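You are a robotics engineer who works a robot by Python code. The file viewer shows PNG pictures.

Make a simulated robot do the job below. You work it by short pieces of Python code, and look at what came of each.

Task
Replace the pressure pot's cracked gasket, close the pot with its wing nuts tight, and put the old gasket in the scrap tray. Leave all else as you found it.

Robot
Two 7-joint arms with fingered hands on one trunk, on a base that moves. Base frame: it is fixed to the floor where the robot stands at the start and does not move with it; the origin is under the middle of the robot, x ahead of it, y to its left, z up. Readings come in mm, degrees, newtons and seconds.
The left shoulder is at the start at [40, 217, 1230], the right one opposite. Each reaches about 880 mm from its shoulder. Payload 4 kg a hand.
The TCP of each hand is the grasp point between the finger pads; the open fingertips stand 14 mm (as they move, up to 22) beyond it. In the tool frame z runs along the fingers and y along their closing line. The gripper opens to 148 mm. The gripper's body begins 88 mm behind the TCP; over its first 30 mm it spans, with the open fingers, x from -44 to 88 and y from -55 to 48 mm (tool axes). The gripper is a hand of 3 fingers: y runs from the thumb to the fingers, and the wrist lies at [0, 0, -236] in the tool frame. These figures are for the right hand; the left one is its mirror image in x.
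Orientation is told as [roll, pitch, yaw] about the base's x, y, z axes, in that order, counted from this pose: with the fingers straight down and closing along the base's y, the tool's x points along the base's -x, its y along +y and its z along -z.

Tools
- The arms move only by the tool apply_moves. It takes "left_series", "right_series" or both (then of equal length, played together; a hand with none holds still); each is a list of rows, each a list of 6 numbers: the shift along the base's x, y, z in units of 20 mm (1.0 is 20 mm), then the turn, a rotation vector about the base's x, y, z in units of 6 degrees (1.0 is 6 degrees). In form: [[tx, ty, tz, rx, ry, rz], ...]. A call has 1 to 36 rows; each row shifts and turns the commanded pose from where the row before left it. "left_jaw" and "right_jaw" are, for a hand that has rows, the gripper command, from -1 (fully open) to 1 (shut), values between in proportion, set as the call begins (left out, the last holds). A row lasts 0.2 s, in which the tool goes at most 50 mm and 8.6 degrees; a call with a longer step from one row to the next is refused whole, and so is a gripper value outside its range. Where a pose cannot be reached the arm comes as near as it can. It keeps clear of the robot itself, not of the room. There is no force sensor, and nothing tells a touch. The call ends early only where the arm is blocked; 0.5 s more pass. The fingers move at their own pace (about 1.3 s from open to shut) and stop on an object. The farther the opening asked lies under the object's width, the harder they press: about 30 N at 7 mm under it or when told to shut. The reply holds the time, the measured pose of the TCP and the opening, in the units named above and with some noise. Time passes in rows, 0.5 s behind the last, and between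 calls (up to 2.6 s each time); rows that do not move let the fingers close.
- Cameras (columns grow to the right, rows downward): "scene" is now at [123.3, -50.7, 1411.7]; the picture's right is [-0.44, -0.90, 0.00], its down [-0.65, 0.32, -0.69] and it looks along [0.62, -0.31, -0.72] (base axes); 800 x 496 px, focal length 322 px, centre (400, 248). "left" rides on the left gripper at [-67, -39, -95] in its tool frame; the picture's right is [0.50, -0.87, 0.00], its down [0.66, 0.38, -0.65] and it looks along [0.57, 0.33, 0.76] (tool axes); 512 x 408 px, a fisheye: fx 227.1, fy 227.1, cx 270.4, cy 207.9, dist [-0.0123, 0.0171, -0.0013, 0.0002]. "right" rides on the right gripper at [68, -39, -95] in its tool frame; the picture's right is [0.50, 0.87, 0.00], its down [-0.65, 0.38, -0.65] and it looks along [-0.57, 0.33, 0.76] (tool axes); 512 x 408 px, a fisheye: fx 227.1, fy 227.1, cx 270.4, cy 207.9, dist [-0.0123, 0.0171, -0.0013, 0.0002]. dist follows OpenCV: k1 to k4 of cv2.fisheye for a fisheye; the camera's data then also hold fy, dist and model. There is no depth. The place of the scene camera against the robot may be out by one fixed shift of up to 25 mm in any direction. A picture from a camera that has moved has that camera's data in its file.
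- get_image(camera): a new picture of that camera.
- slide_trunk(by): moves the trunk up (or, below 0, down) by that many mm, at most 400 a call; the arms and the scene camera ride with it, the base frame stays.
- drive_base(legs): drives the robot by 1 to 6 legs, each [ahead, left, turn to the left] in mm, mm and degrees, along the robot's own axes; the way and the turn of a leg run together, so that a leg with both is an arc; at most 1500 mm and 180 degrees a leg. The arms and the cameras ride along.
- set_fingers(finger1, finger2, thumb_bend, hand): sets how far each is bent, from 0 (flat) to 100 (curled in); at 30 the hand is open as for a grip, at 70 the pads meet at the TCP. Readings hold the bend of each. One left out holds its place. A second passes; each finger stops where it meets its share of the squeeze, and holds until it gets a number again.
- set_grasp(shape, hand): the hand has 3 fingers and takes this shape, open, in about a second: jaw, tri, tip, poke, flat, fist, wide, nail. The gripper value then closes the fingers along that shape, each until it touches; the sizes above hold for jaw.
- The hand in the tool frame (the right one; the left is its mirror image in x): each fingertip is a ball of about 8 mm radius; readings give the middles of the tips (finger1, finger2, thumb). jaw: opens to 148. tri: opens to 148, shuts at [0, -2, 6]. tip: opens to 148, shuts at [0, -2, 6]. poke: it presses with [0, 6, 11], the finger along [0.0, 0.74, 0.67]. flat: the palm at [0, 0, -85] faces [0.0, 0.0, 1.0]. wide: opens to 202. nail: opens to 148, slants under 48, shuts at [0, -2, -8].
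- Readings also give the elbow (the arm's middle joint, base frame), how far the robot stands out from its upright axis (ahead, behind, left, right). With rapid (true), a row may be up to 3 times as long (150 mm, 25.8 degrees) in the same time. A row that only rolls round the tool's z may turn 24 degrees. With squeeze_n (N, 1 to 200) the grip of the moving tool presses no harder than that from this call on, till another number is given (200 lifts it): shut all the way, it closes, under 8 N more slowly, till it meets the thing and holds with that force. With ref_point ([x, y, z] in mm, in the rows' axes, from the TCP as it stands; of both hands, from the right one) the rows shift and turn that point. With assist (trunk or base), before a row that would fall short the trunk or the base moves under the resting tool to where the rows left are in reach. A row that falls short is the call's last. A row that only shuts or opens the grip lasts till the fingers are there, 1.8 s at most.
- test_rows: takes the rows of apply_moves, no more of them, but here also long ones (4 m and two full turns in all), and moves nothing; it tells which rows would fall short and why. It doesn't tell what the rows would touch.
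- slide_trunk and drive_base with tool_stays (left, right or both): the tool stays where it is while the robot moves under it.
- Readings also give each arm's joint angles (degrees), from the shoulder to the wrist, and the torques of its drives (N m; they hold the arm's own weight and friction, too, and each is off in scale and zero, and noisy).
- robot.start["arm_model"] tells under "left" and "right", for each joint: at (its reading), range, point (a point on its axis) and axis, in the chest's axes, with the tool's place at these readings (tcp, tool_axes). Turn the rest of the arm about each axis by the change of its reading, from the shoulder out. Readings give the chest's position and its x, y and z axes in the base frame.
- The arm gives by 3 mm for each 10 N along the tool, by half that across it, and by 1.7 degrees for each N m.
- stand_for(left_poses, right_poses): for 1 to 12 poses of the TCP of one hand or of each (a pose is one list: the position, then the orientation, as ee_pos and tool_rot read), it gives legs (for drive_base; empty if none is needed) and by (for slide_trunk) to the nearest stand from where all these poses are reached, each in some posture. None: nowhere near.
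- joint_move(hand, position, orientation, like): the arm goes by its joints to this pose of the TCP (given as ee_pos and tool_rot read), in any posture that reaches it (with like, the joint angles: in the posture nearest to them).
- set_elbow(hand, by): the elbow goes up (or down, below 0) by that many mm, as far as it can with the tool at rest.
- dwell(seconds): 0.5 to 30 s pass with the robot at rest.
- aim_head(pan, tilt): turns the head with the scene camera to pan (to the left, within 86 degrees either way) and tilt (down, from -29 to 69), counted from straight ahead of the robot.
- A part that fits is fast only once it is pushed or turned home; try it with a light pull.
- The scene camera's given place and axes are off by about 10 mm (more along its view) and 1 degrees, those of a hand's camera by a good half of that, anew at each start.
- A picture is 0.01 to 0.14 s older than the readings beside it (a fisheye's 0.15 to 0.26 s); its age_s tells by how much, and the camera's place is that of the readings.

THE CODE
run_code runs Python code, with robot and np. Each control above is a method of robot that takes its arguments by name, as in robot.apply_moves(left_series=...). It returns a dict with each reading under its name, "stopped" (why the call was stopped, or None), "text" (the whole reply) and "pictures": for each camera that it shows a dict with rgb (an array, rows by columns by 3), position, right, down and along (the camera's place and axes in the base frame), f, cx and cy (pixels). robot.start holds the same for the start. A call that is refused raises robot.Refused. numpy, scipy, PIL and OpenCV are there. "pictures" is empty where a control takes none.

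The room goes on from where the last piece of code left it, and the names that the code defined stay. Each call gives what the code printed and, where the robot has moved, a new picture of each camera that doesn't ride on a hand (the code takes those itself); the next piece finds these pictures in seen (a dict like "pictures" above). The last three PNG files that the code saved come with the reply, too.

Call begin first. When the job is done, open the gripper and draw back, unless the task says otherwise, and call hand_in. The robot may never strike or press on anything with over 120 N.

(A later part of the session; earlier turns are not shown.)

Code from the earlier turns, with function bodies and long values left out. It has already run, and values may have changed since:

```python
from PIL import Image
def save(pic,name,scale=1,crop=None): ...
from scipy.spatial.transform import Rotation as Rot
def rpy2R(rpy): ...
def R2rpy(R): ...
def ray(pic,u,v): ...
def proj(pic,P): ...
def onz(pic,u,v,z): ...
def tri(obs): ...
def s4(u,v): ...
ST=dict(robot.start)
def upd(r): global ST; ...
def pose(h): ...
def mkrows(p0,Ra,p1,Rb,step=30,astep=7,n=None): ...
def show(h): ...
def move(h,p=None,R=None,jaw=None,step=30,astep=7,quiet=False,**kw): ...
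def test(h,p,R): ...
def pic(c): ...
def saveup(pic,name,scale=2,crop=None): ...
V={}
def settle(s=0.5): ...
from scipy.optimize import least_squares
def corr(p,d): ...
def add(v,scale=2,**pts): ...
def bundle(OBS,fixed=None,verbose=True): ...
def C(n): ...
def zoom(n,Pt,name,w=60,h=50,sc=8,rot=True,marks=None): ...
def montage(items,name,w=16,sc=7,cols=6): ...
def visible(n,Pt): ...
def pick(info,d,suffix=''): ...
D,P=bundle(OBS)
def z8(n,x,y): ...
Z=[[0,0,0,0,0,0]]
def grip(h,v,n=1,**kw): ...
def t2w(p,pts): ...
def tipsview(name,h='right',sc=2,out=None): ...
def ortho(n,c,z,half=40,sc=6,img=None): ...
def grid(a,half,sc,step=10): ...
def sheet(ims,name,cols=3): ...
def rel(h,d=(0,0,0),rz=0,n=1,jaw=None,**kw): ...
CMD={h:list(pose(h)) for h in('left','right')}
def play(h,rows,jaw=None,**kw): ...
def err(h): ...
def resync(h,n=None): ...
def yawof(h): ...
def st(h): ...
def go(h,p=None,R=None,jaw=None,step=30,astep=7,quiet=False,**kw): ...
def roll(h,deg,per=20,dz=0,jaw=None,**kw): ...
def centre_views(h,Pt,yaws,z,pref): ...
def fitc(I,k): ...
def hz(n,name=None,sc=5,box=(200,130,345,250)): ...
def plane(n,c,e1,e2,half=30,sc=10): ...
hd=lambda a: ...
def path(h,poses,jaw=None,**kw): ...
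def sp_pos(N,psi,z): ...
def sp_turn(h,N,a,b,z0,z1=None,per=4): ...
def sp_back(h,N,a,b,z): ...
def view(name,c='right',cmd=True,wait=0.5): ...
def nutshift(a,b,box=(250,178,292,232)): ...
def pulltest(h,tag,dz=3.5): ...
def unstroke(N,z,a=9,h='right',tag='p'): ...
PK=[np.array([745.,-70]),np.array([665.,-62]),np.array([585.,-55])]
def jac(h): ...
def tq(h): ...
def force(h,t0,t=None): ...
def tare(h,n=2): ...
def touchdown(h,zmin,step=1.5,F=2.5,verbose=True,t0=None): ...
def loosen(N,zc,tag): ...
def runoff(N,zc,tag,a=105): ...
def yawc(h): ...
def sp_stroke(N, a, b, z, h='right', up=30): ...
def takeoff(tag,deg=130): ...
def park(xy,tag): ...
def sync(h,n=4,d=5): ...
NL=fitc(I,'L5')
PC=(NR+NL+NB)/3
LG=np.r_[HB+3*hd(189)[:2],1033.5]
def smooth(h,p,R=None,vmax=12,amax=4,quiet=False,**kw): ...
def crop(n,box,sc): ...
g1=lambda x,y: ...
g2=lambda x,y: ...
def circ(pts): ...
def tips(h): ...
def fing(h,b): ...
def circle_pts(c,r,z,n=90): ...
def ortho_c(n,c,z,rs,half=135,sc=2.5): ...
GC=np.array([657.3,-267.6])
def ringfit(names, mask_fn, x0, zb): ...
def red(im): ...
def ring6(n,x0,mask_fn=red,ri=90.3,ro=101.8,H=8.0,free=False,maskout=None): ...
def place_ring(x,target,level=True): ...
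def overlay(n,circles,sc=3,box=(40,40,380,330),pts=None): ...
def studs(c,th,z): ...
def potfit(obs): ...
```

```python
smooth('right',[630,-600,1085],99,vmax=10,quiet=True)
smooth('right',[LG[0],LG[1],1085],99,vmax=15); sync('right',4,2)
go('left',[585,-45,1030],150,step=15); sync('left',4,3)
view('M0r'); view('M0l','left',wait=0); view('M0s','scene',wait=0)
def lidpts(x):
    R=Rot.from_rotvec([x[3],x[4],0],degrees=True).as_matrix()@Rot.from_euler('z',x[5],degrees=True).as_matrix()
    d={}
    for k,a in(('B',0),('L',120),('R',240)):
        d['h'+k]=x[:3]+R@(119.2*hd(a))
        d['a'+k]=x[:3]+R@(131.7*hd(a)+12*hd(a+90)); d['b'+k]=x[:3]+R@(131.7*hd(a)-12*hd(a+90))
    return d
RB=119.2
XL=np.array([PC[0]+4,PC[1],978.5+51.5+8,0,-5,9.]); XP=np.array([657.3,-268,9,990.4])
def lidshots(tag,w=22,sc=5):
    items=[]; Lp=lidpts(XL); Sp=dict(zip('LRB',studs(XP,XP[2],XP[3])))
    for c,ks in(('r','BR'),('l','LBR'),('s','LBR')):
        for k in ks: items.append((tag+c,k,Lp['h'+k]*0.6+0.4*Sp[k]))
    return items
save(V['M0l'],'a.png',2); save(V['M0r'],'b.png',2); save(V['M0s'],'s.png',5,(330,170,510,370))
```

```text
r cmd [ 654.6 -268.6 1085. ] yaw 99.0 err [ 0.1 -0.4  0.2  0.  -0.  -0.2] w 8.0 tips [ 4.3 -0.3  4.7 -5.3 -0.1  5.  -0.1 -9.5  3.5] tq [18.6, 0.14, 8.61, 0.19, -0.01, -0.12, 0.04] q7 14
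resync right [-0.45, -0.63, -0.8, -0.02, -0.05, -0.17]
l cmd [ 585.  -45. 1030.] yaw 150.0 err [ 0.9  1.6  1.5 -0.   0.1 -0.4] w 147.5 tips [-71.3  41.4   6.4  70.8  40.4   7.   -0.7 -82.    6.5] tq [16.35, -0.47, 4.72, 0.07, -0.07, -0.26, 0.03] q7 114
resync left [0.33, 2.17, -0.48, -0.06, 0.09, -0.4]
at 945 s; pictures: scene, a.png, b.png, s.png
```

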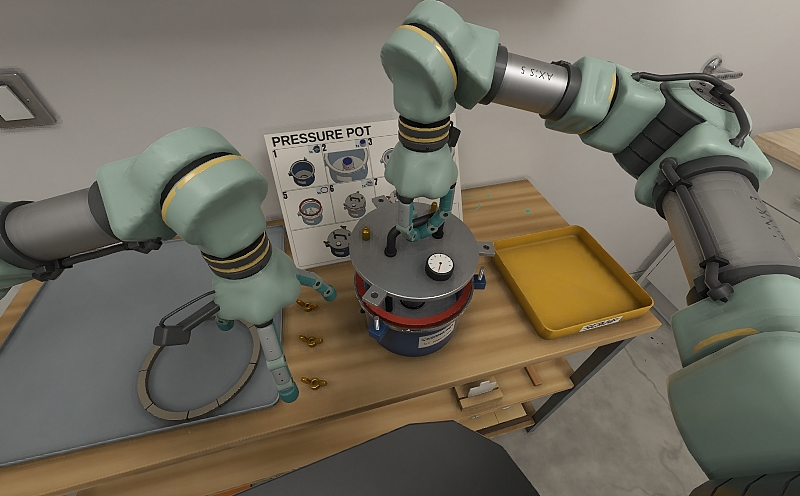

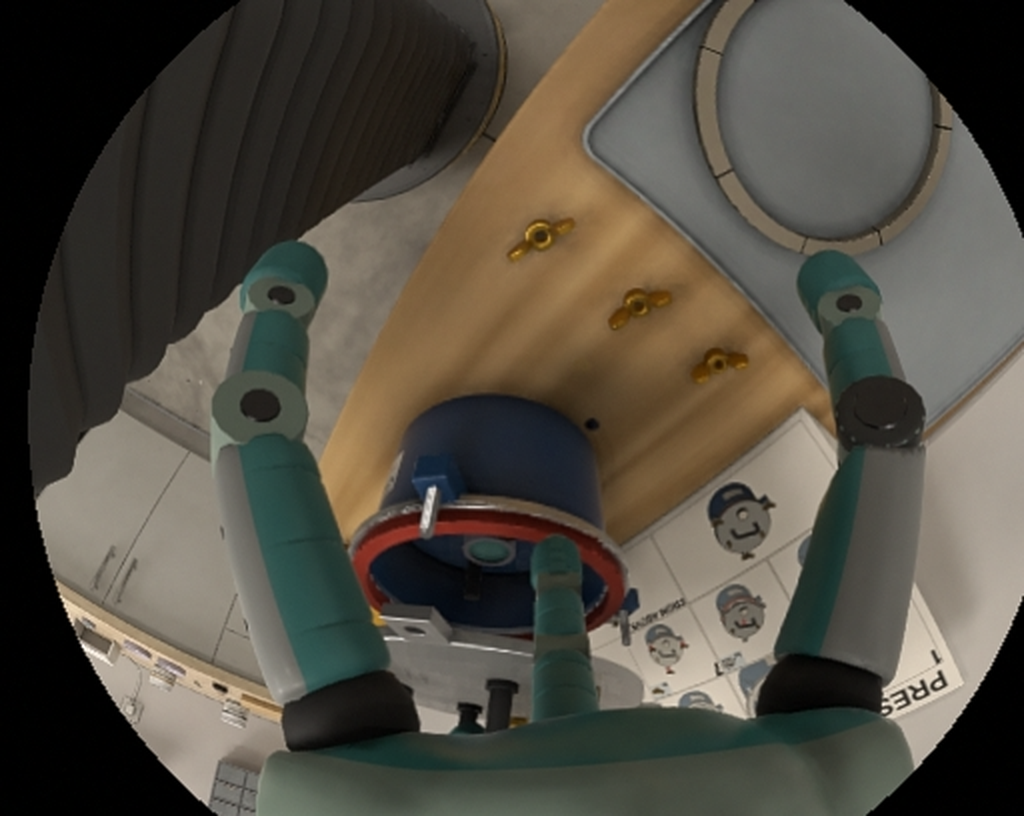

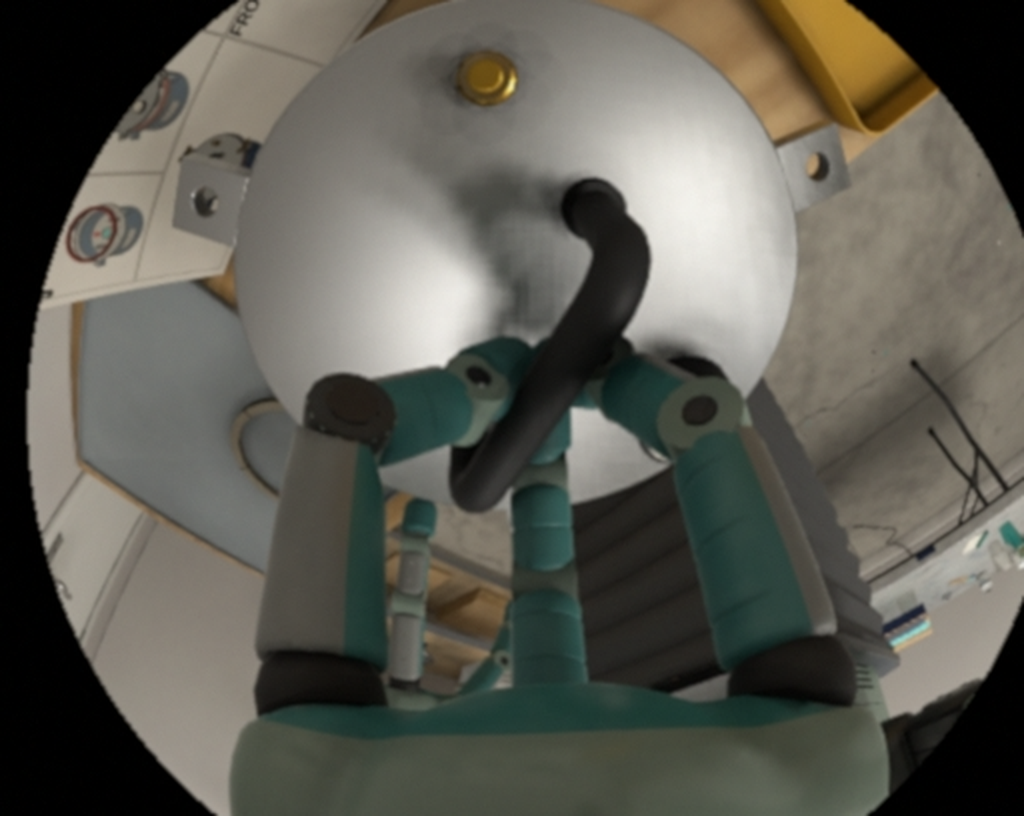

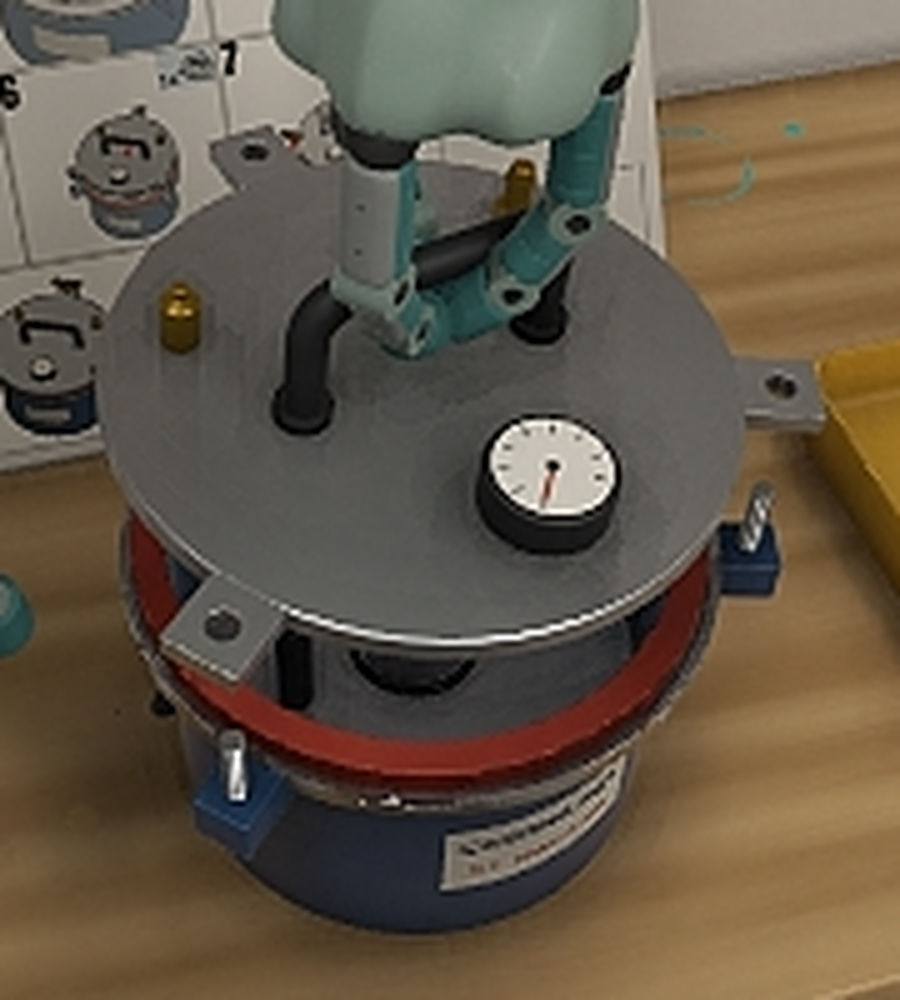

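```python
def jointfit(obs,XL,XP,verbose=True):
    names=sorted({o[0] for o in obs})
    def res(x):
        Lp=lidpts(x[:6]); Lp.update({'s'+k:p for k,p in zip('LRB',studs(x[6:8],x[8],x[9]))})
        cams={}; pri=[]
        for i,n in enumerate(names):
            d=x[10+6*i:16+6*i]; cams[n]=corr(C(n),d)
            pri.append(d/(np.array([5,5,5,.5,.5,.5]) if V[n]['cam']=='scene' else np.array([1.2,1.2,1.2,.3,.3,.3])))
        r=[(proj(cams[n],Lp[k])[0]-[u,v])/(0.5 if k[0] in 'hs' else 0.9) for n,k,u,v in obs]
        return np.r_[np.ravel(r),np.ravel(pri),(x[6:10]-[657.2,-268.1,9,990.4])/[1,1,.3,1]]
    s=least_squares(res,np.r_[XL,XP,np.zeros(6*len(names))],loss='soft_l1',f_scale=2); x=s.x
    Lp=lidpts(x[:6]); Sp=dict(zip('LRB',studs(x[6:8],x[8],x[9])))
    if verbose:
        print('lid',np.round(x[:6],2).tolist(),'pot',np.round(x[6:10],2).tolist(),'res',np.abs(s.fun[:2*len(obs)]).max().round(1))
        for k in 'LRB': print(k,Lp['h'+k]-Sp[k])
    return x[:6],x[6:10]
RO=[('hB',102.8,100.8),('bB',91.7,80),('aB',86.7,113.8),('hR',409.2,83.5),('aR',418.3,61.5),('bR',426,93)]
print({k:proj(C('M0r'),v)[0] for k,v in lidpts(XL).items()})
sc5=lambda x,y:(330+x/5,170+y/5)
obs=[('M0r',*o) for o in RO]+[('M0l','hL',207,315),('M0l','sL',427/2,530/2),('M0l','sB',626/2,642/2)]+[('M0s',k,*sc5(*p)) for k,p in dict(hL=(223,625),hR=(780,386),hB=(255,152),sL=(233,738),sR=(765,490)).items()]
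XL,XP=jointfit(obs,XL,XP)
```

```text
{'hB': array([105.8, 100.2]), 'aB': array([ 89.8, 111.2]), 'bB': array([93.9, 79.5]), 'hL': array([266.6, 254.7]), 'aL': array([277.6, 260.1]), 'bL': array([256.2, 261.6]), 'hR': array([410.5,  86.6]), 'aR': array([420.4,  65.9]), 'bR': array([426.3,  95.5])}
lid [661.96, -267.89, 1043.68, 3.45, -2.94, 9.71] pot [657.35, -267.95, 8.79, 989.34] res 1.3
L [ 3.1 -1.2 55.9]
R [ 6.6 -0.3 45.5]
B [ 4.1  1.7 61.6]
at 945 s; pictures: none, as the robot has not moved
```

```python
def place_lid(XL,XP,z,gain=1.0):
    p,R=CMD['right']
    Rl=Rot.from_rotvec([XL[3],XL[4],0],degrees=True).as_matrix()@Rot.from_euler('z',XL[5],degrees=True).as_matrix()
    dR=Rot.from_rotvec(gain*Rot.from_matrix(Rot.from_euler('z',XP[2],degrees=True).as_matrix()@Rl.T).as_rotvec()).as_matrix()
    smooth('right',np.array([XP[0],XP[1],z])+dR@(p-XL[:3]),dR@R,vmax=6,amax=1.0)
    return np.array([XP[0],XP[1],z,0,0,XP[2]])
XL=place_lid(XL,XP,1012)
go('left',[580,-85,1035],150,step=15)
settle(1.0)
def shots(tag):
    view(tag+'r'); view(tag+'l','left',wait=0); view(tag+'s','scene',wait=0)
    Lp=lidpts(XL); Sp=dict(zip('LRB',studs(XP,XP[2],XP[3])))
    global IM
    IM=montage([(tag+c,k,Lp['h'+k]) for c,ks in(('r','BR'),('l','LB'),('s','LRB')) for k in ks],'m1.png',w=24,sc=7,cols=4)
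shots('M1')
```

```text
r cmd [ 651.7 -266.8 1052.9] yaw 98.0 err [-1.5 -1.8  0.1  0.  -0.3  0.2] w 8.0 tips [ 4.3 -0.3  4.7 -5.3 -0.1  5.  -0.1 -9.5  3.5] tq [19.0, 0.17, 8.72, 0.59, 0.05, 0.05, 0.09] q7 16
l cmd [ 580.  -85. 1035.] yaw 150.0 err [-1.5 -1.2 -0.   0.1  0.2 -0. ] w 147.5 tips [-71.3  41.4   6.4  70.8  40.4   7.   -0.7 -82.    6.5] tq [16.15, 0.08, 4.94, 0.4, -0.09, -0.26, 0.03] q7 117
at 950 s; pictures: scene, m1.png
```

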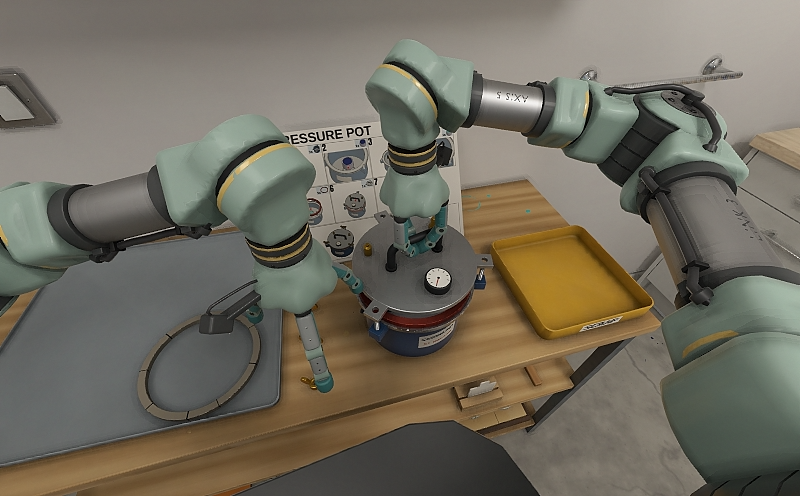

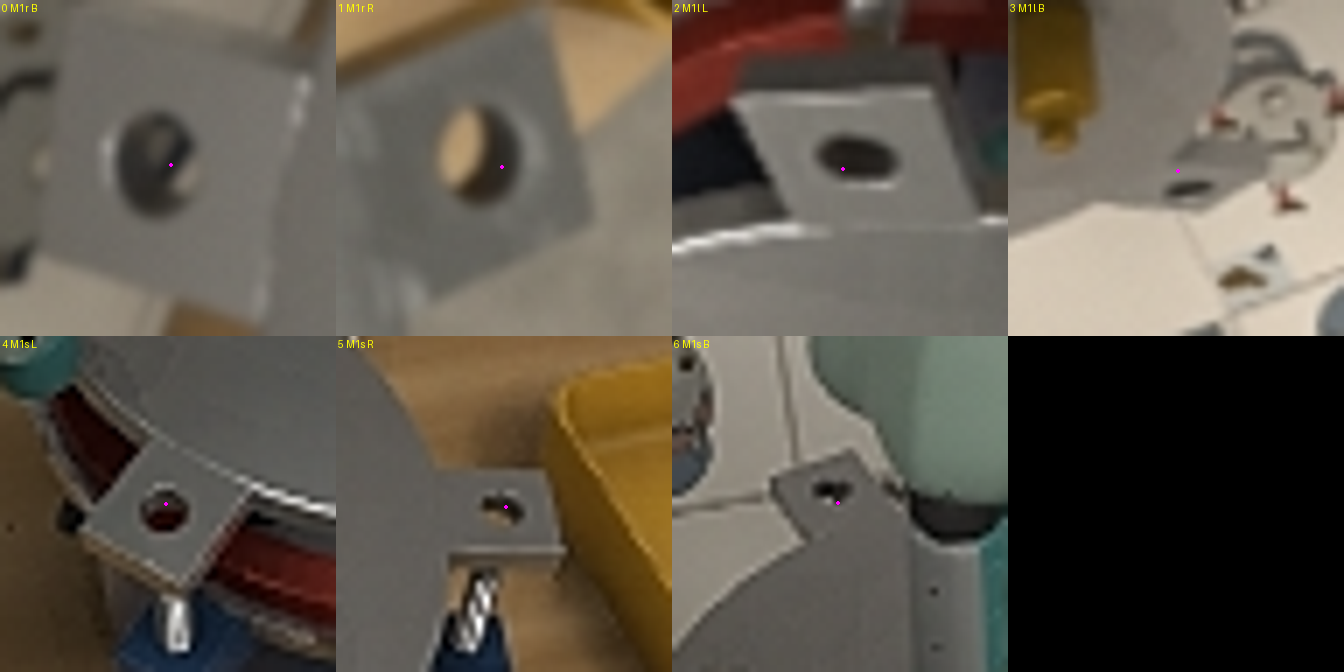

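```python
def jointfit(obs,XL,XP,verbose=True):
    names=sorted({o[0] for o in obs}); nt=[i for i,o in enumerate(obs) if o[1][0]=='t']
    def res(x):
        Lp=lidpts(x[:6]); Sp=dict(zip('LRB',studs(x[6:8],x[8],x[9]))); Lp.update({'s'+k:p for k,p in Sp.items()})
        cams={}; pri=[]
        for i,n in enumerate(names):
            d=x[10+6*i:16+6*i]; cams[n]=corr(C(n),d)
            pri.append(d/(np.array([3,3,3,.5,.5,.5]) if V[n]['cam']=='scene' else np.array([1.2,1.2,1.2,.3,.3,.3])))
        r=[]
        for i,(n,k,u,v) in enumerate(obs):
            Q=Sp[k[1]]-[0,0,x[10+6*len(names)+nt.index(i)]] if k[0]=='t' else Lp[k]
            r.append((proj(cams[n],Q)[0]-[u,v])/(0.5 if k[0] in 'hst' else 0.9))
        return np.r_[np.ravel(r),np.ravel(pri),(x[6:10]-[657.2,-268.1,9,990.2])/[1,1,.3,1]]
    s=least_squares(res,np.r_[XL,XP,np.zeros(6*len(names)),np.full(len(nt),10.)],loss='soft_l1',f_scale=2); x=s.x
    Lp=lidpts(x[:6]); Sp=dict(zip('LRB',studs(x[6:8],x[8],x[9])))
    if verbose:
        print('lid',np.round(x[:6],2).tolist(),'pot',np.round(x[6:10],2).tolist(),'res',np.abs(s.fun[:2*len(obs)]).max().round(1))
        for k in 'LRB': print(k,Lp['h'+k]-Sp[k])
    return x[:6],x[6:10]
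def mo(info,L):
    out=[]
    for i,k,x,y in L:
        n,_,x0,y0,X,Y,sc=info[i]; out.append((n,k,x0+(x-X)/sc,y0+(y-Y)/sc))
    return out
obs=mo(IM,[(0,'hB',156,163),(0,'aB',33,258),(1,'hR',480,155),(1,'bR',596,220),(2,'hL',857,158),(2,'tL',872,20),(3,'hB',1189,188),(4,'hL',165,511),(4,'tL',177,625),(5,'hR',502,510),(5,'tR',478,608),(6,'hB',831,491)])
XL,XP=jointfit(obs,XL,XP); print(R2rpy(CMD['right'][1]))
go('left',[565,-70,1035],150,step=15)
```

```text
lid [657.99, -268.04, 1011.12, 0.48, -1.96, 8.85] pot [657.22, -268.17, 8.9, 990.2] res 1.4
L [ 0.9  0.2 19.1]
R [ 0.7  0.2 18.5]
B [ 0.7  0.  25.1]
[ 3.4  3.  98. ]
l cmd [ 565.  -70. 1035.] yaw 150.0 err [ 0.2 -1.3 -1.1  0.1  0.1 -0. ] w 147.5 tips [-71.3  41.4   6.4  70.8  40.4   7.   -0.7 -82.    6.5] tq [16.26, -0.99, 4.62, 0.29, -0.02, -0.13, 0.04] q7 120
at 951 s; pictures: scene
```

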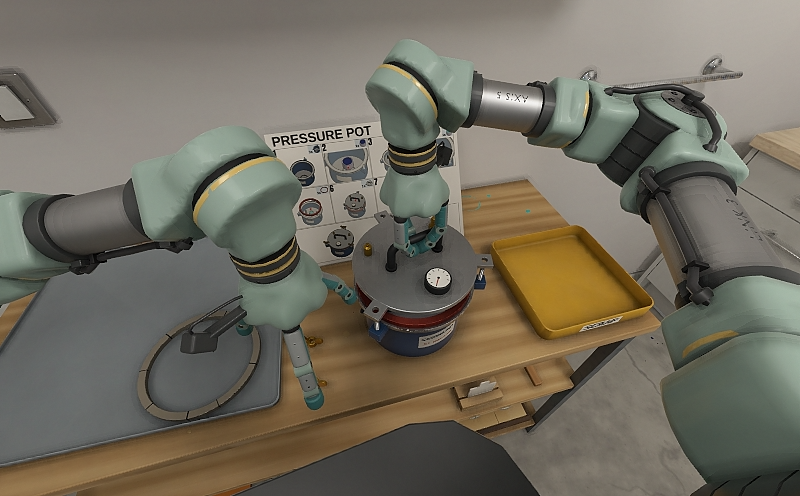

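```python
rel('right',(-0.8,-0.1,-9),n=4); XL[:3]+=[-0.8,-0.1,-9]
t0=tare('right'); shots('M2')
```

```text
at 953 s; pictures: scene, m1.png
```

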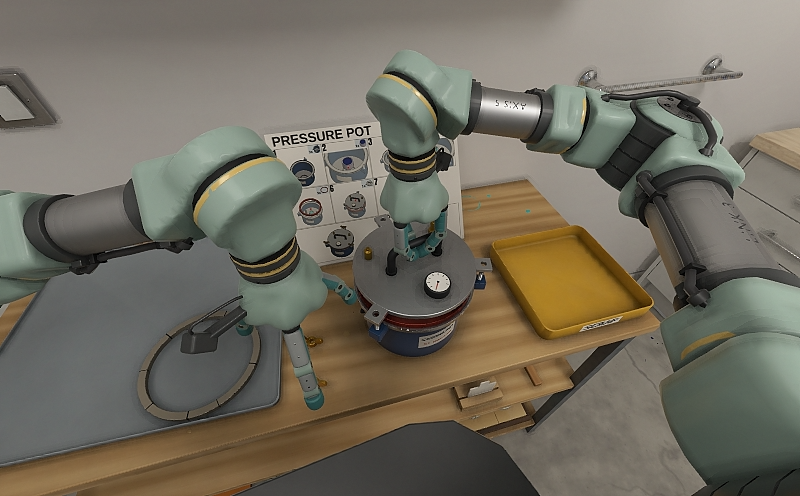

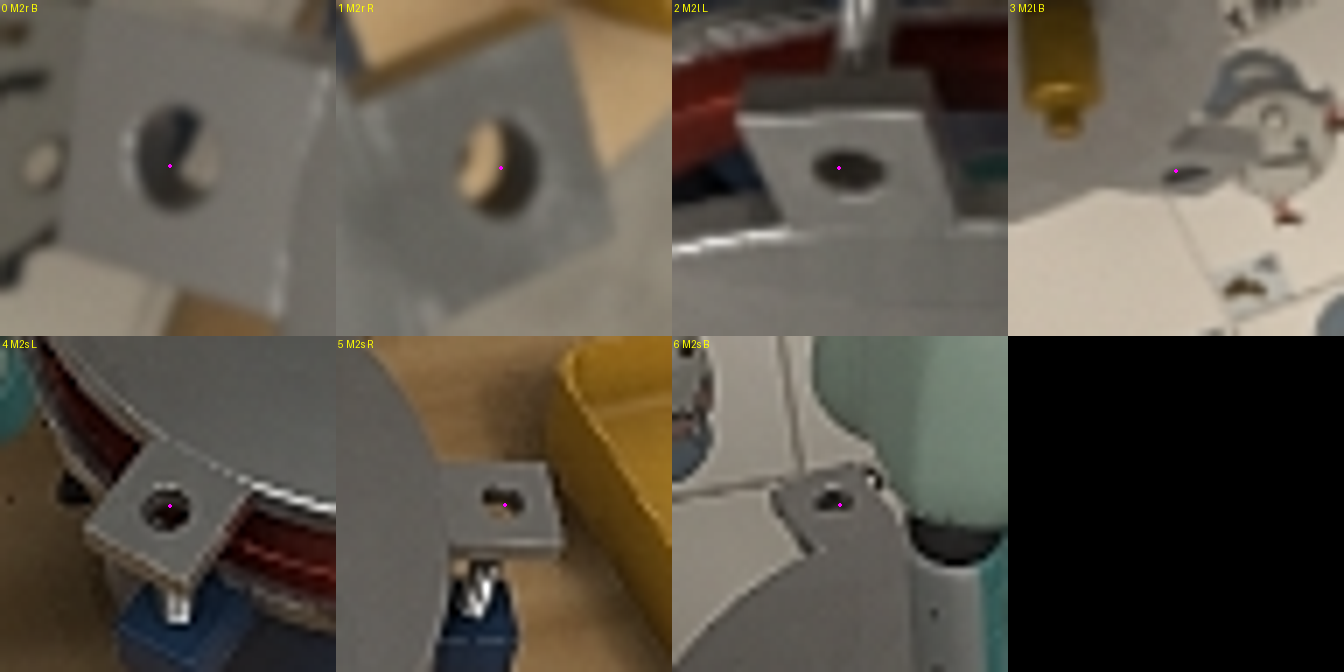

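```python
obs=mo(IM,[(0,'hB',175,158),(0,'aB',54,250),(1,'hR',498,168),(1,'bR',614,232),(2,'hL',848,170),(2,'tL',863,35),(3,'hB',1187,176),(4,'hL',166,510),(4,'tL',178,610),(5,'hR',503,503),(5,'tR',478,595),(6,'hB',833,502)])
XL,XP=jointfit(obs,XL,XP)
d=XP[:2]-XL[:2]
if np.linalg.norm(d)<3:
    rel('right',(d[0],d[1],0),n=2); XL[:2]+=d
    for i in range(8):
        rel('right',(0,0,-2)); XL[2]-=2; f=force('right',t0); print(XL[2].round(1),f[:5])
        if f[2]>3.5: break
    shots('M3')
```

```text
lid [657.14, -267.8, 1002.05, 0.46, -2.19, 8.87] pot [657.2, -268.19, 8.94, 990.2] res 1.0
L [0.1 0.5 9.7]
R [-0.2  0.5  9.3]
B [-0.1  0.2 16.5]
1000.0 [-0.3 -0.6  1.   0.   0. ]
998.0 [-0.4 -0.5  0.8  0.   0. ]
996.0 [-0.4 -0.7  0.8  0.   0.1]
994.0 [-0.3 -0.1  0.9 -0.   0. ]
992.0 [-0.5 -0.6  1.   0.   0. ]
990.0 [-1.2 -0.6  1.3  0.   0. ]
988.0 [-0.1 -0.5  0.7  0.   0.1]
986.0 [-0.4  0.3  0.5 -0.   0. ]
at 960 s; pictures: scene, m1.png
```

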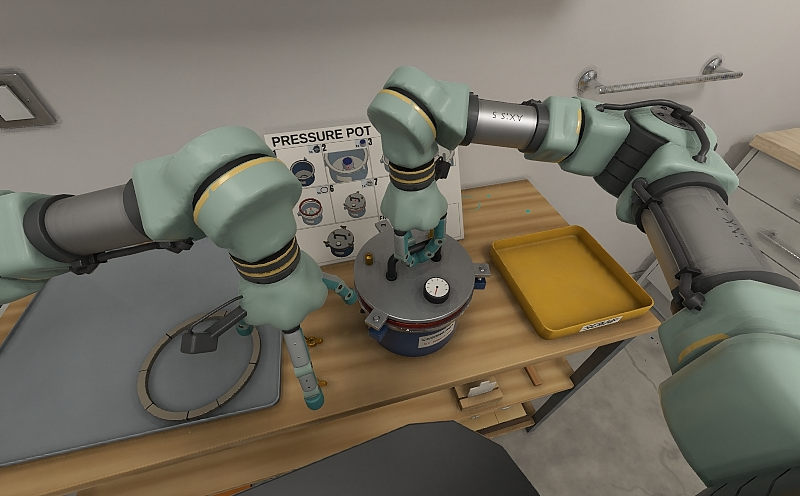

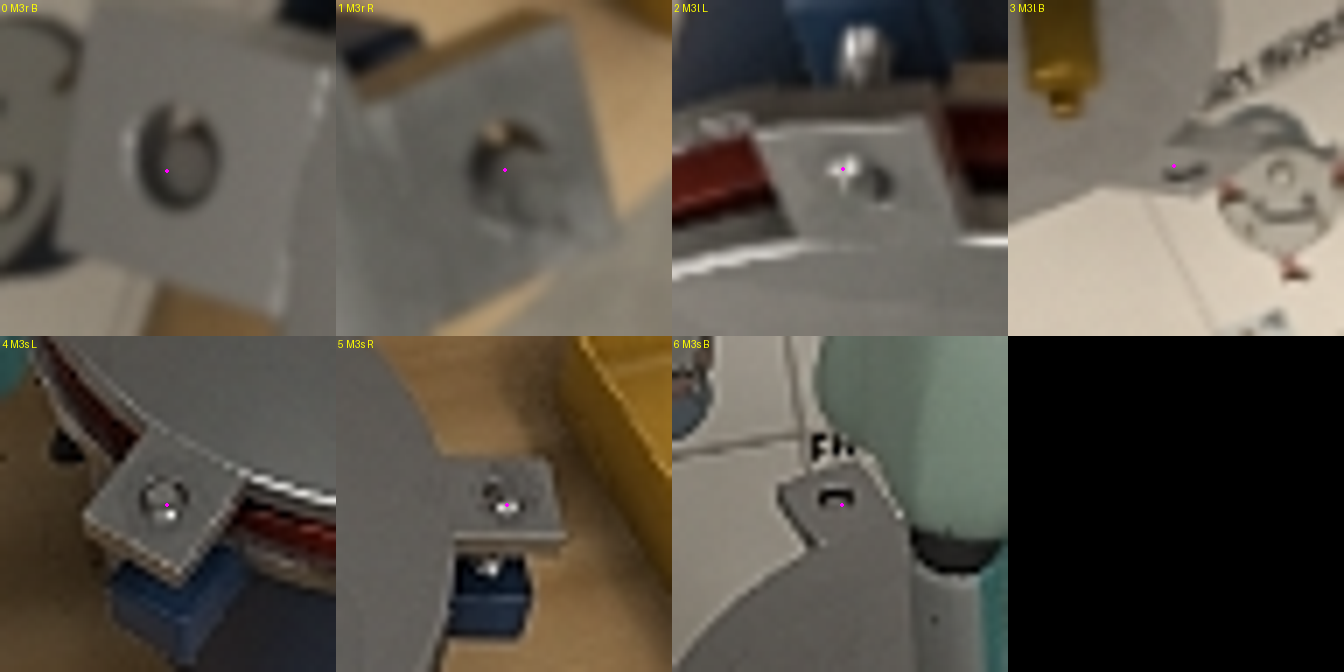

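```python
for i in range(9):
    rel('right',(0.15,0,-1.8)); XL[2]-=1.8; f=force('right',t0); print(XL[2].round(1),CMD['right'][0][2].round(1),f[:5])
    if f[2]>9.3: break
st('right'); shots('M4')
```

```text
984.2 1026.1 [-0.6 -0.7  0.9  0.   0.1]
982.4 1024.3 [-0.6 -0.7  0.8  0.   0.1]
980.6 1022.5 [-0.1 -0.3  0.3 -0.   0.1]
978.8 1020.7 [-0.1 -0.2  0.7  0.   0. ]
977.0 1018.9 [ 0.4 -0.1  0.5  0.   0. ]
975.2 1017.1 [0.3 0.1 1.4 0.  0. ]
973.4 1015.3 [-1.2 -0.9  5.9  0.   0. ]
971.6 1013.5 [-0.4 -1.6  8.2  0.   0.1]
969.8 1011.7 [-1.6 -0.9 10.2  0.   0. ]
r cmd [ 652.3 -267.3 1011.7] yaw 98.0 err [-0.4 -0.1  4.7  0.  -0.4  0.1] w 8.3 tips [ 4.3 -0.3  4.7 -5.3 -0.1  5.  -0.1 -9.4  1.3] tq [15.51, -0.52, 6.06, 0.31, -0.24, -0.33, 0.05] q7 18
at 965 s; pictures: scene, m1.png
```

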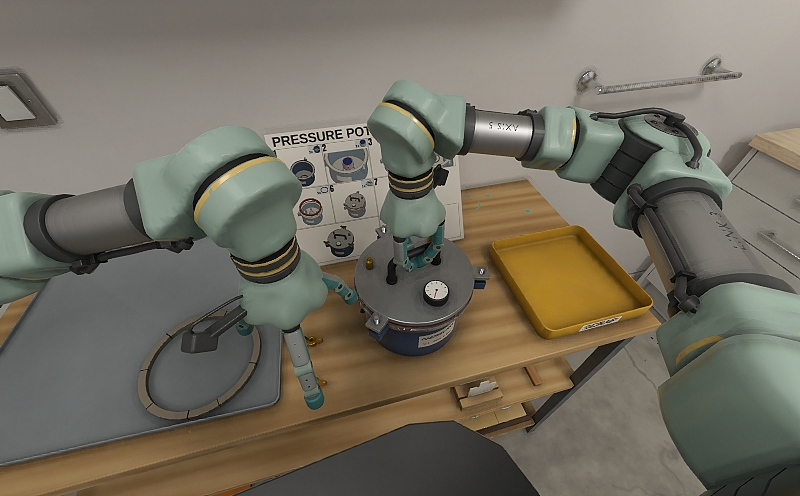

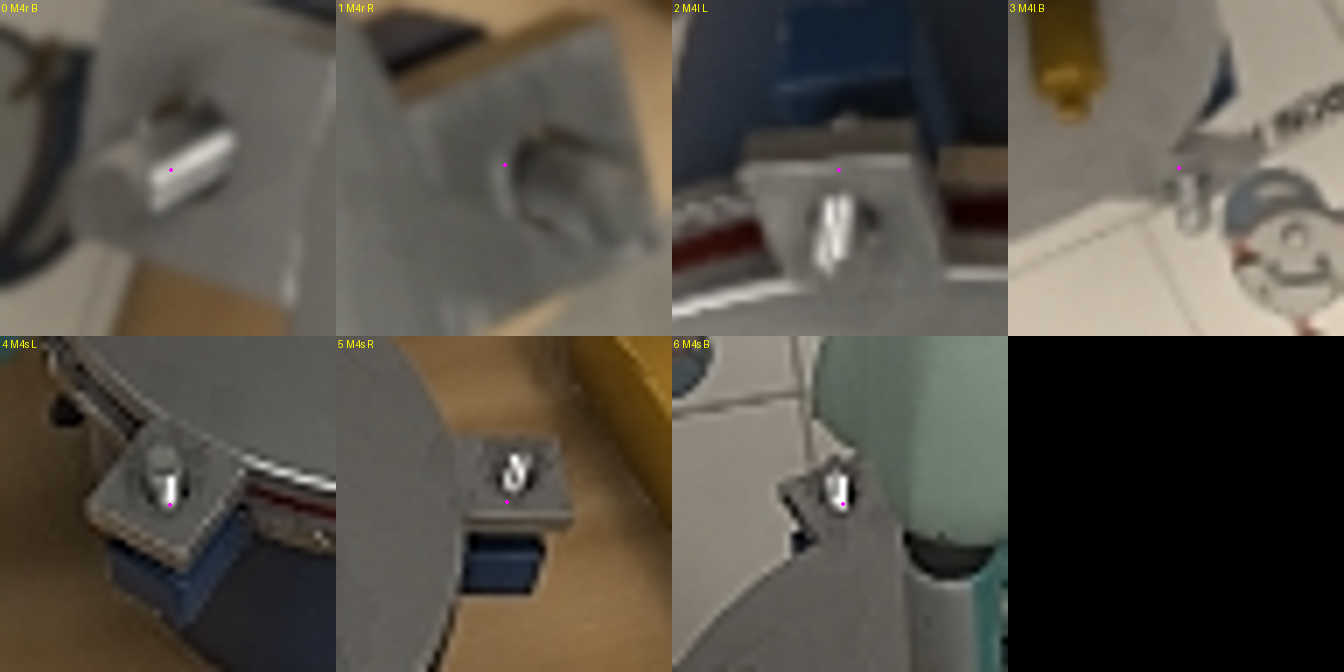

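```python
play('right',Z,0.6,squeeze_n=200); play('right',Z,0.15); settle(); st('right'); print(force('right',t0)[:3])
rel('right',(0,0,20),n=3)
go('right',[LG[0],LG[1],1045],99,step=8,quiet=True); sync('right',4,3); play('right',Z,0.0)
go('right',LG,99,step=8); view('L5')
go('right',[LG[0],LG[1],1090],99,step=15)
go('left',[560,-110,1060],150,step=15,quiet=True); go('left',[555,-120,1010],150,step=15); view('b2n','left')
sheet([crop(n,b,5) for n in['L0','L5'] for b in[(85,55,165,130),(370,50,450,125)]],'a.png',2)
sheet([crop(n,(190,190,390,330),4) for n in['b2','b2n']],'b.png',1)
go('left',[560,-60,1080],150,step=20,quiet=True); go('left',[560,250,1100],90,step=30,quiet=True)
```

```text
r cmd [ 652.3 -267.3 1011.7] yaw 98.0 err [-0.2 -0.2  1.8  0.  -0.4  0.1] w 62.4 tips [ 33.3  20.9   6.3 -34.   20.1   5.9  -0.6 -39.    6. ] tq [15.61, 0.17, 5.91, 0.85, 0.09, 0.05, 0.03] q7 18
[0.3 0.  9.4]
resync right [-0.53, -0.48, 1.85, -0.28, -0.15, 0.1]
r cmd [ 654.6 -268.6 1033.5] yaw 99.0 err [-0.6 -0.1 -0.2  0.1 -0.2  0.2] w 73.8 tips [ 38.9  22.1   5.7 -39.9  23.4   5.8   0.8 -44.6   6.1] tq [14.84, 0.59, 6.17, 1.01, 0.16, -0.09, -0.01] q7 18
r cmd [ 654.6 -268.6 1090. ] yaw 99.0 err [ 0.9  2.4  0.4  0.1 -0.2  0.2] w 73.8 tips [ 38.9  22.1   5.7 -39.9  23.4   5.8   0.8 -44.6   6.1] tq [15.81, -0.64, 5.83, 0.19, 0.16, 0.08, 0.01] q7 14
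l cmd [ 555. -120. 1010.] yaw 150.0 err [ 0.2 -0.8  2.4  0.1  0.1 -0. ] w 147.5 tips [-71.3  41.4   6.4  70.8  40.4   7.   -0.7 -82.    6.5] tq [16.03, -0.26, 4.7, 0.56, -0.07, -0.22, 0.03] q7 123
at 983 s; pictures: scene, a.png, b.png
```

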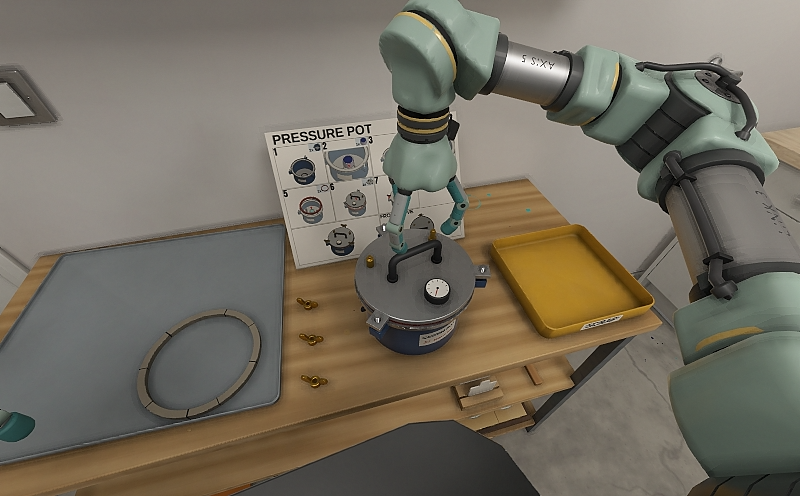

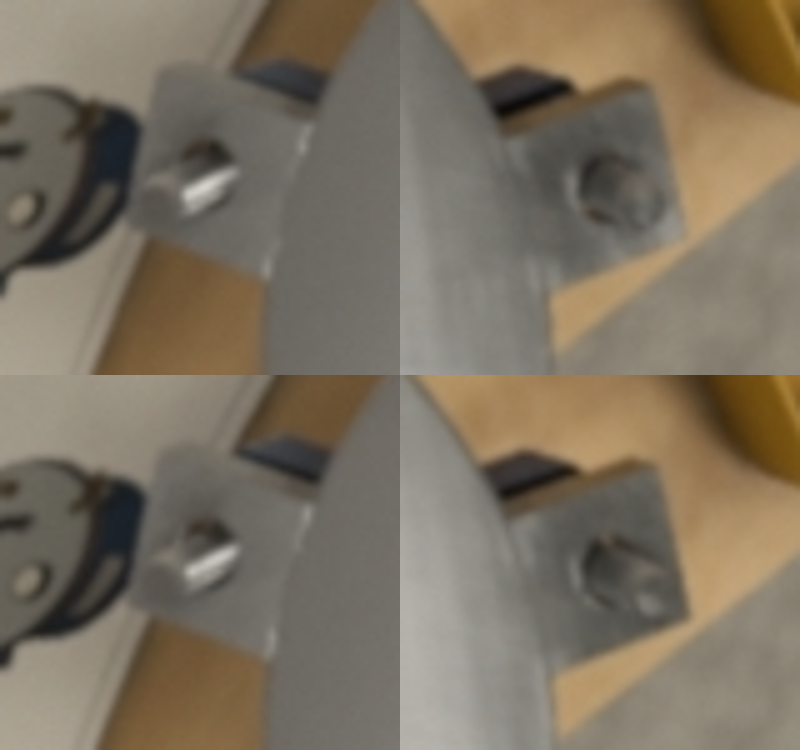

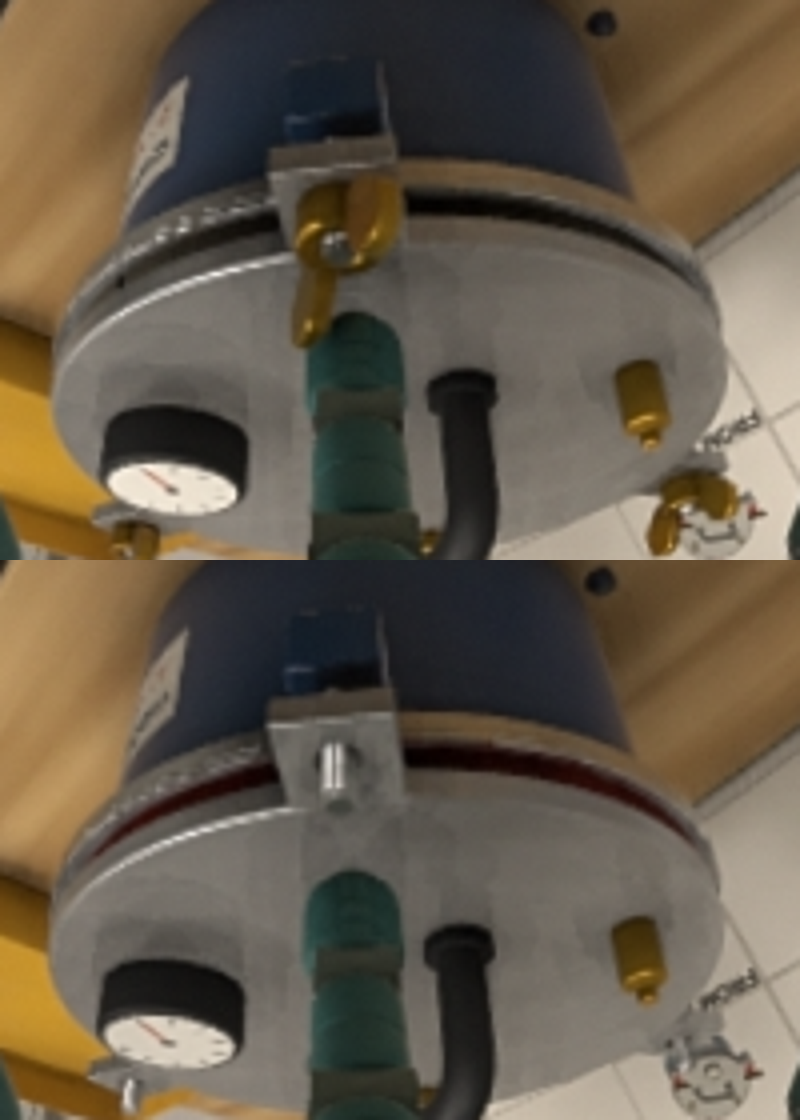

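```python
def hover_nut(xy,tag):
    h='right'
    go(h,[*CMD[h][0][:2],1085],yawc(h),step=20,quiet=True)
    roll(h,240-yawc(h),per=20)
    go(h,[*xy,1085],240,step=25,jaw=0.35,quiet=True)
    go(h,[*xy,895],240,step=25,quiet=True); sync(h,4,3)
    go(h,[*xy,880],240,step=10,quiet=True); view(tag+'0')
    roll(h,-45); view(tag+'1'); roll(h,45)
    sheet([grid(ortho(tag+str(i),xy,z,30,6),30,6,5) for z in(846.3,856) for i in(0,1)],'o.png',4); print(ST['right_elbow'])
hover_nut(PK[2],'Pl')
```

```text
resync right [0.5, 0.5, -1.7, 0.03, 0.1, 0.3]
[594.7, -329.3, 1178.7]
at 998 s; pictures: scene, o.png
```

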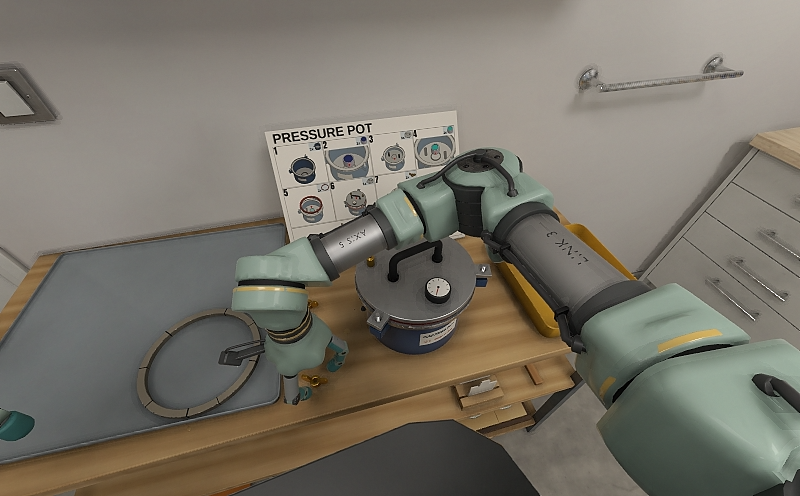

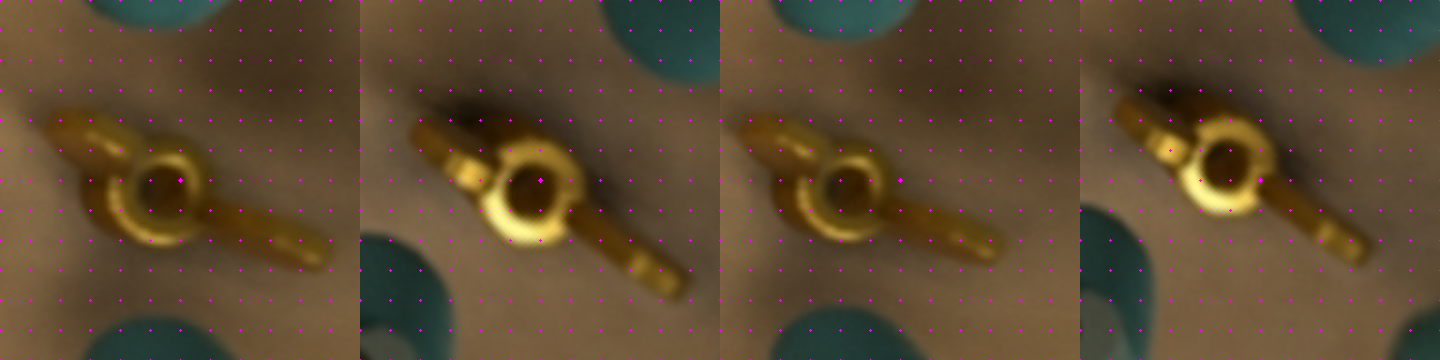

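```python
def pick_nut(xy,psi,tag):
    h='right'
    go(h,[*xy,880],psi,quiet=True); go(h,[*xy,860],psi,step=8,quiet=True)
    touchdown(h,851,step=1.0,F=2.2,verbose=False); zc=CMD[h][0][2]; rel(h,(0,0,1.7)); print('touch',zc,err(h))
    view(tag+'2'); grip(h,1,squeeze_n=7); view(tag+'3')
    rel(h,(0,0,24),n=3); view(tag+'4'); st(h)
    sheet([hz(tag+str(i),sc=3) for i in(2,3,4)],'g.png',3)
pick_nut(PK[2]+[-2,1.5],241,'Pl')
```

```text
touch 853.0000000000001 [ 0.7 -0.1  0.4 -0.1  0.  -0.1]
right jaw 1 w 15.6 bend [67.0, 66.0, 65.0] tips [[11.8, 8.8, 5.8], [-13.0, 7.8, 6.3], [0.4, -17.2, 5.7]]
r cmd [583.  -53.5 878.7] yaw -119.0 err [ 0.2  1.  -0.1 -0.1  0.  -0.1] w 15.9 tips [ 12.2   6.9   5.2 -12.7   6.8   5.8   0.4 -17.2   5.7] tq [15.81, -0.81, 5.97, 1.55, 0.09, 0.0, 0.04] q7 -80
at 1010 s; pictures: scene, g.png
```

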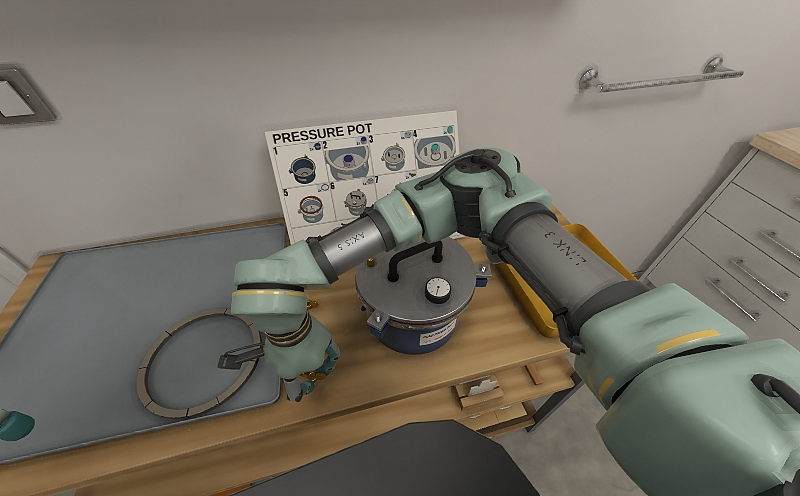

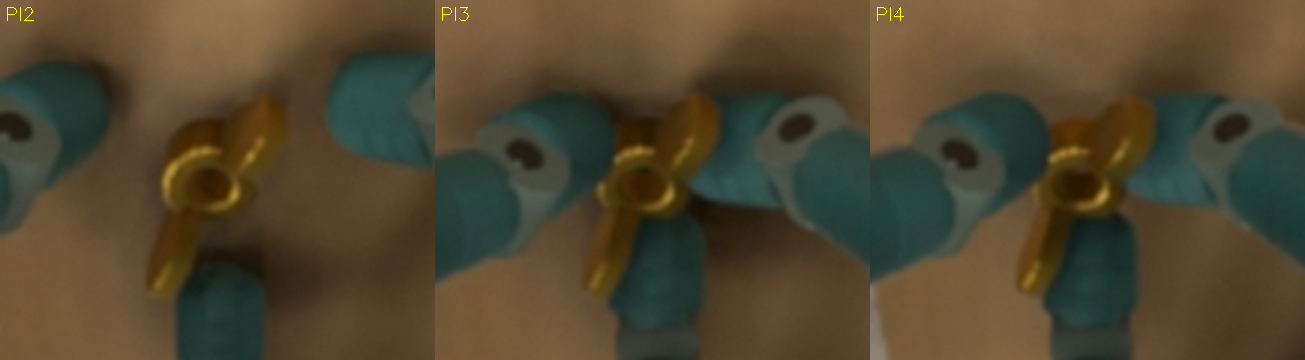

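```python
def over_stud(N,tag):
    h='right'
    go(h,[*CMD[h][0][:2],1075],yawc(h),step=25,quiet=True)
    smooth(h,[N[0],N[1],1075],vmax=30,quiet=True)
    go(h,[N[0],N[1],1036],yawc(h),step=15,quiet=True); roll(h,69-yawc(h),per=15); sync(h,4,2)
    ns=centre_views(h,N,[69,129,189],1033,tag)
    I=montage([(n,tag,N) for n in ns]+[(ns[-1],'hole',t2w(V[ns[-1]],[0,0,9])[0])],'m1.png',w=20,sc=8,cols=4); return I
I=over_stud(NL,'Sl')
```

```text
resync right [-0.09, 0.66, 0.18, 0.07, 0.19, 0.0]
at 1024 s; pictures: scene, m1.png
```

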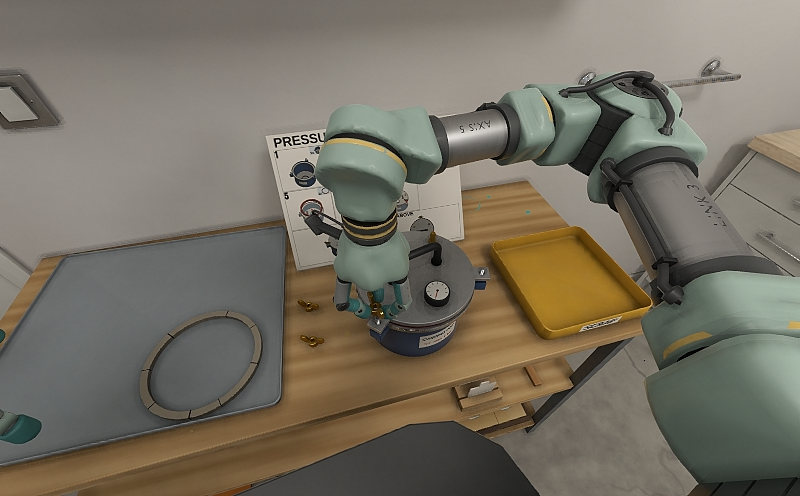

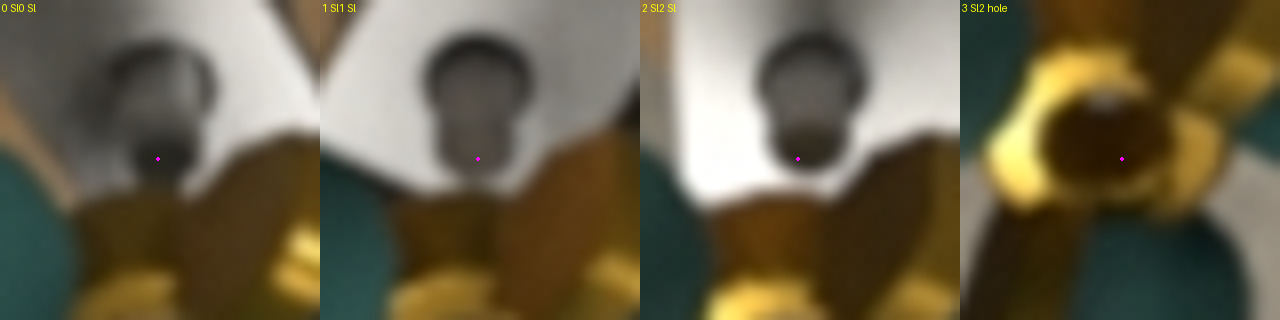

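```python
D['right'][0]-=0.7
def align(I,studpx,holepx,zh=9.3):
    ob=mo(I,[(i,'s',*p) for i,p in enumerate(studpx)])
    def res(x): return np.r_[np.ravel([proj(C(n),x)[0]-[u,v] for n,_,u,v in ob]),(x[2]-990.6)/2]
    s=least_squares(res,[*CMD['right'][0][:2],990.]); S_=s.x; print('stud',np.round(S_,2).tolist(),s.fun)
    n,_,u,v=mo(I,[(len(studpx),'h',*holepx)])[0]
    Hh=onz(C(n),u,v,V[n]['tp'][2]-zh); off=Hh[:2]-V[n]['tp'][:2]; print('hole off',np.round(off,2).tolist())
    return S_,off
def lower_nut(S_,off,tag,zend=996.5):
    h='right'; y=yawc(h)
    go(h,[*(S_[:2]-off),1014],y,step=7,quiet=True); t0=tare(h); ims=[]
    while CMD[h][0][2]>zend:
        rel(h,(0,0,-1.3)); f=force(h,t0); print('z %.1f'%CMD[h][0][2],f[:3],err(h)[:3])
        if f[2]>3.0: break
    view(tag); Image.fromarray(hz(tag)).save('g.png'); return t0
SL,off=align(I,[(163,158),(476,150),(808,143)],(1107,143))
t0=lower_nut(SL,off,'Il')
```

```text
stud [582.5, -174.96, 989.78] [-0.6 -0.   0.2  0.  -0.4  0.3 -0.4]
hole off [-0.12, 2.18]
z 1012.7 [-0.2 -0.2  1.2] [-0.8 -0.2  0. ]
z 1011.4 [-0.2 -0.6  1.2] [ 0.3 -0.7  0.7]
z 1010.1 [-0.4 -0.5  1.4] [ 0.2  1.  -1.3]
z 1008.8 [0.1 0.  1.4] [ 0.4 -0.2  0.2]
z 1007.5 [ 0.  -0.6  1.8] [-0.4 -0.1  0.6]
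z 1006.2 [-0.1 -0.6  1.5] [-0.6  1.1 -0.5]
z 1004.9 [ 0.1 -0.2 -0.1] [-0.6  1.1  0.6]
z 1003.6 [-0.1  1.2  0.8] [ 0.6 -0.4 -0.1]
z 1002.3 [ 1.1  2.4 -0.4] [1.3 0.  0.5]
z 1001.0 [1.3 1.7 2.5] [ 0.4 -0.4  0.8]
z 999.7 [ 0.8 -0.   5.1] [ 0.5 -0.2  1.9]
at 1033 s; pictures: scene, g.png
```

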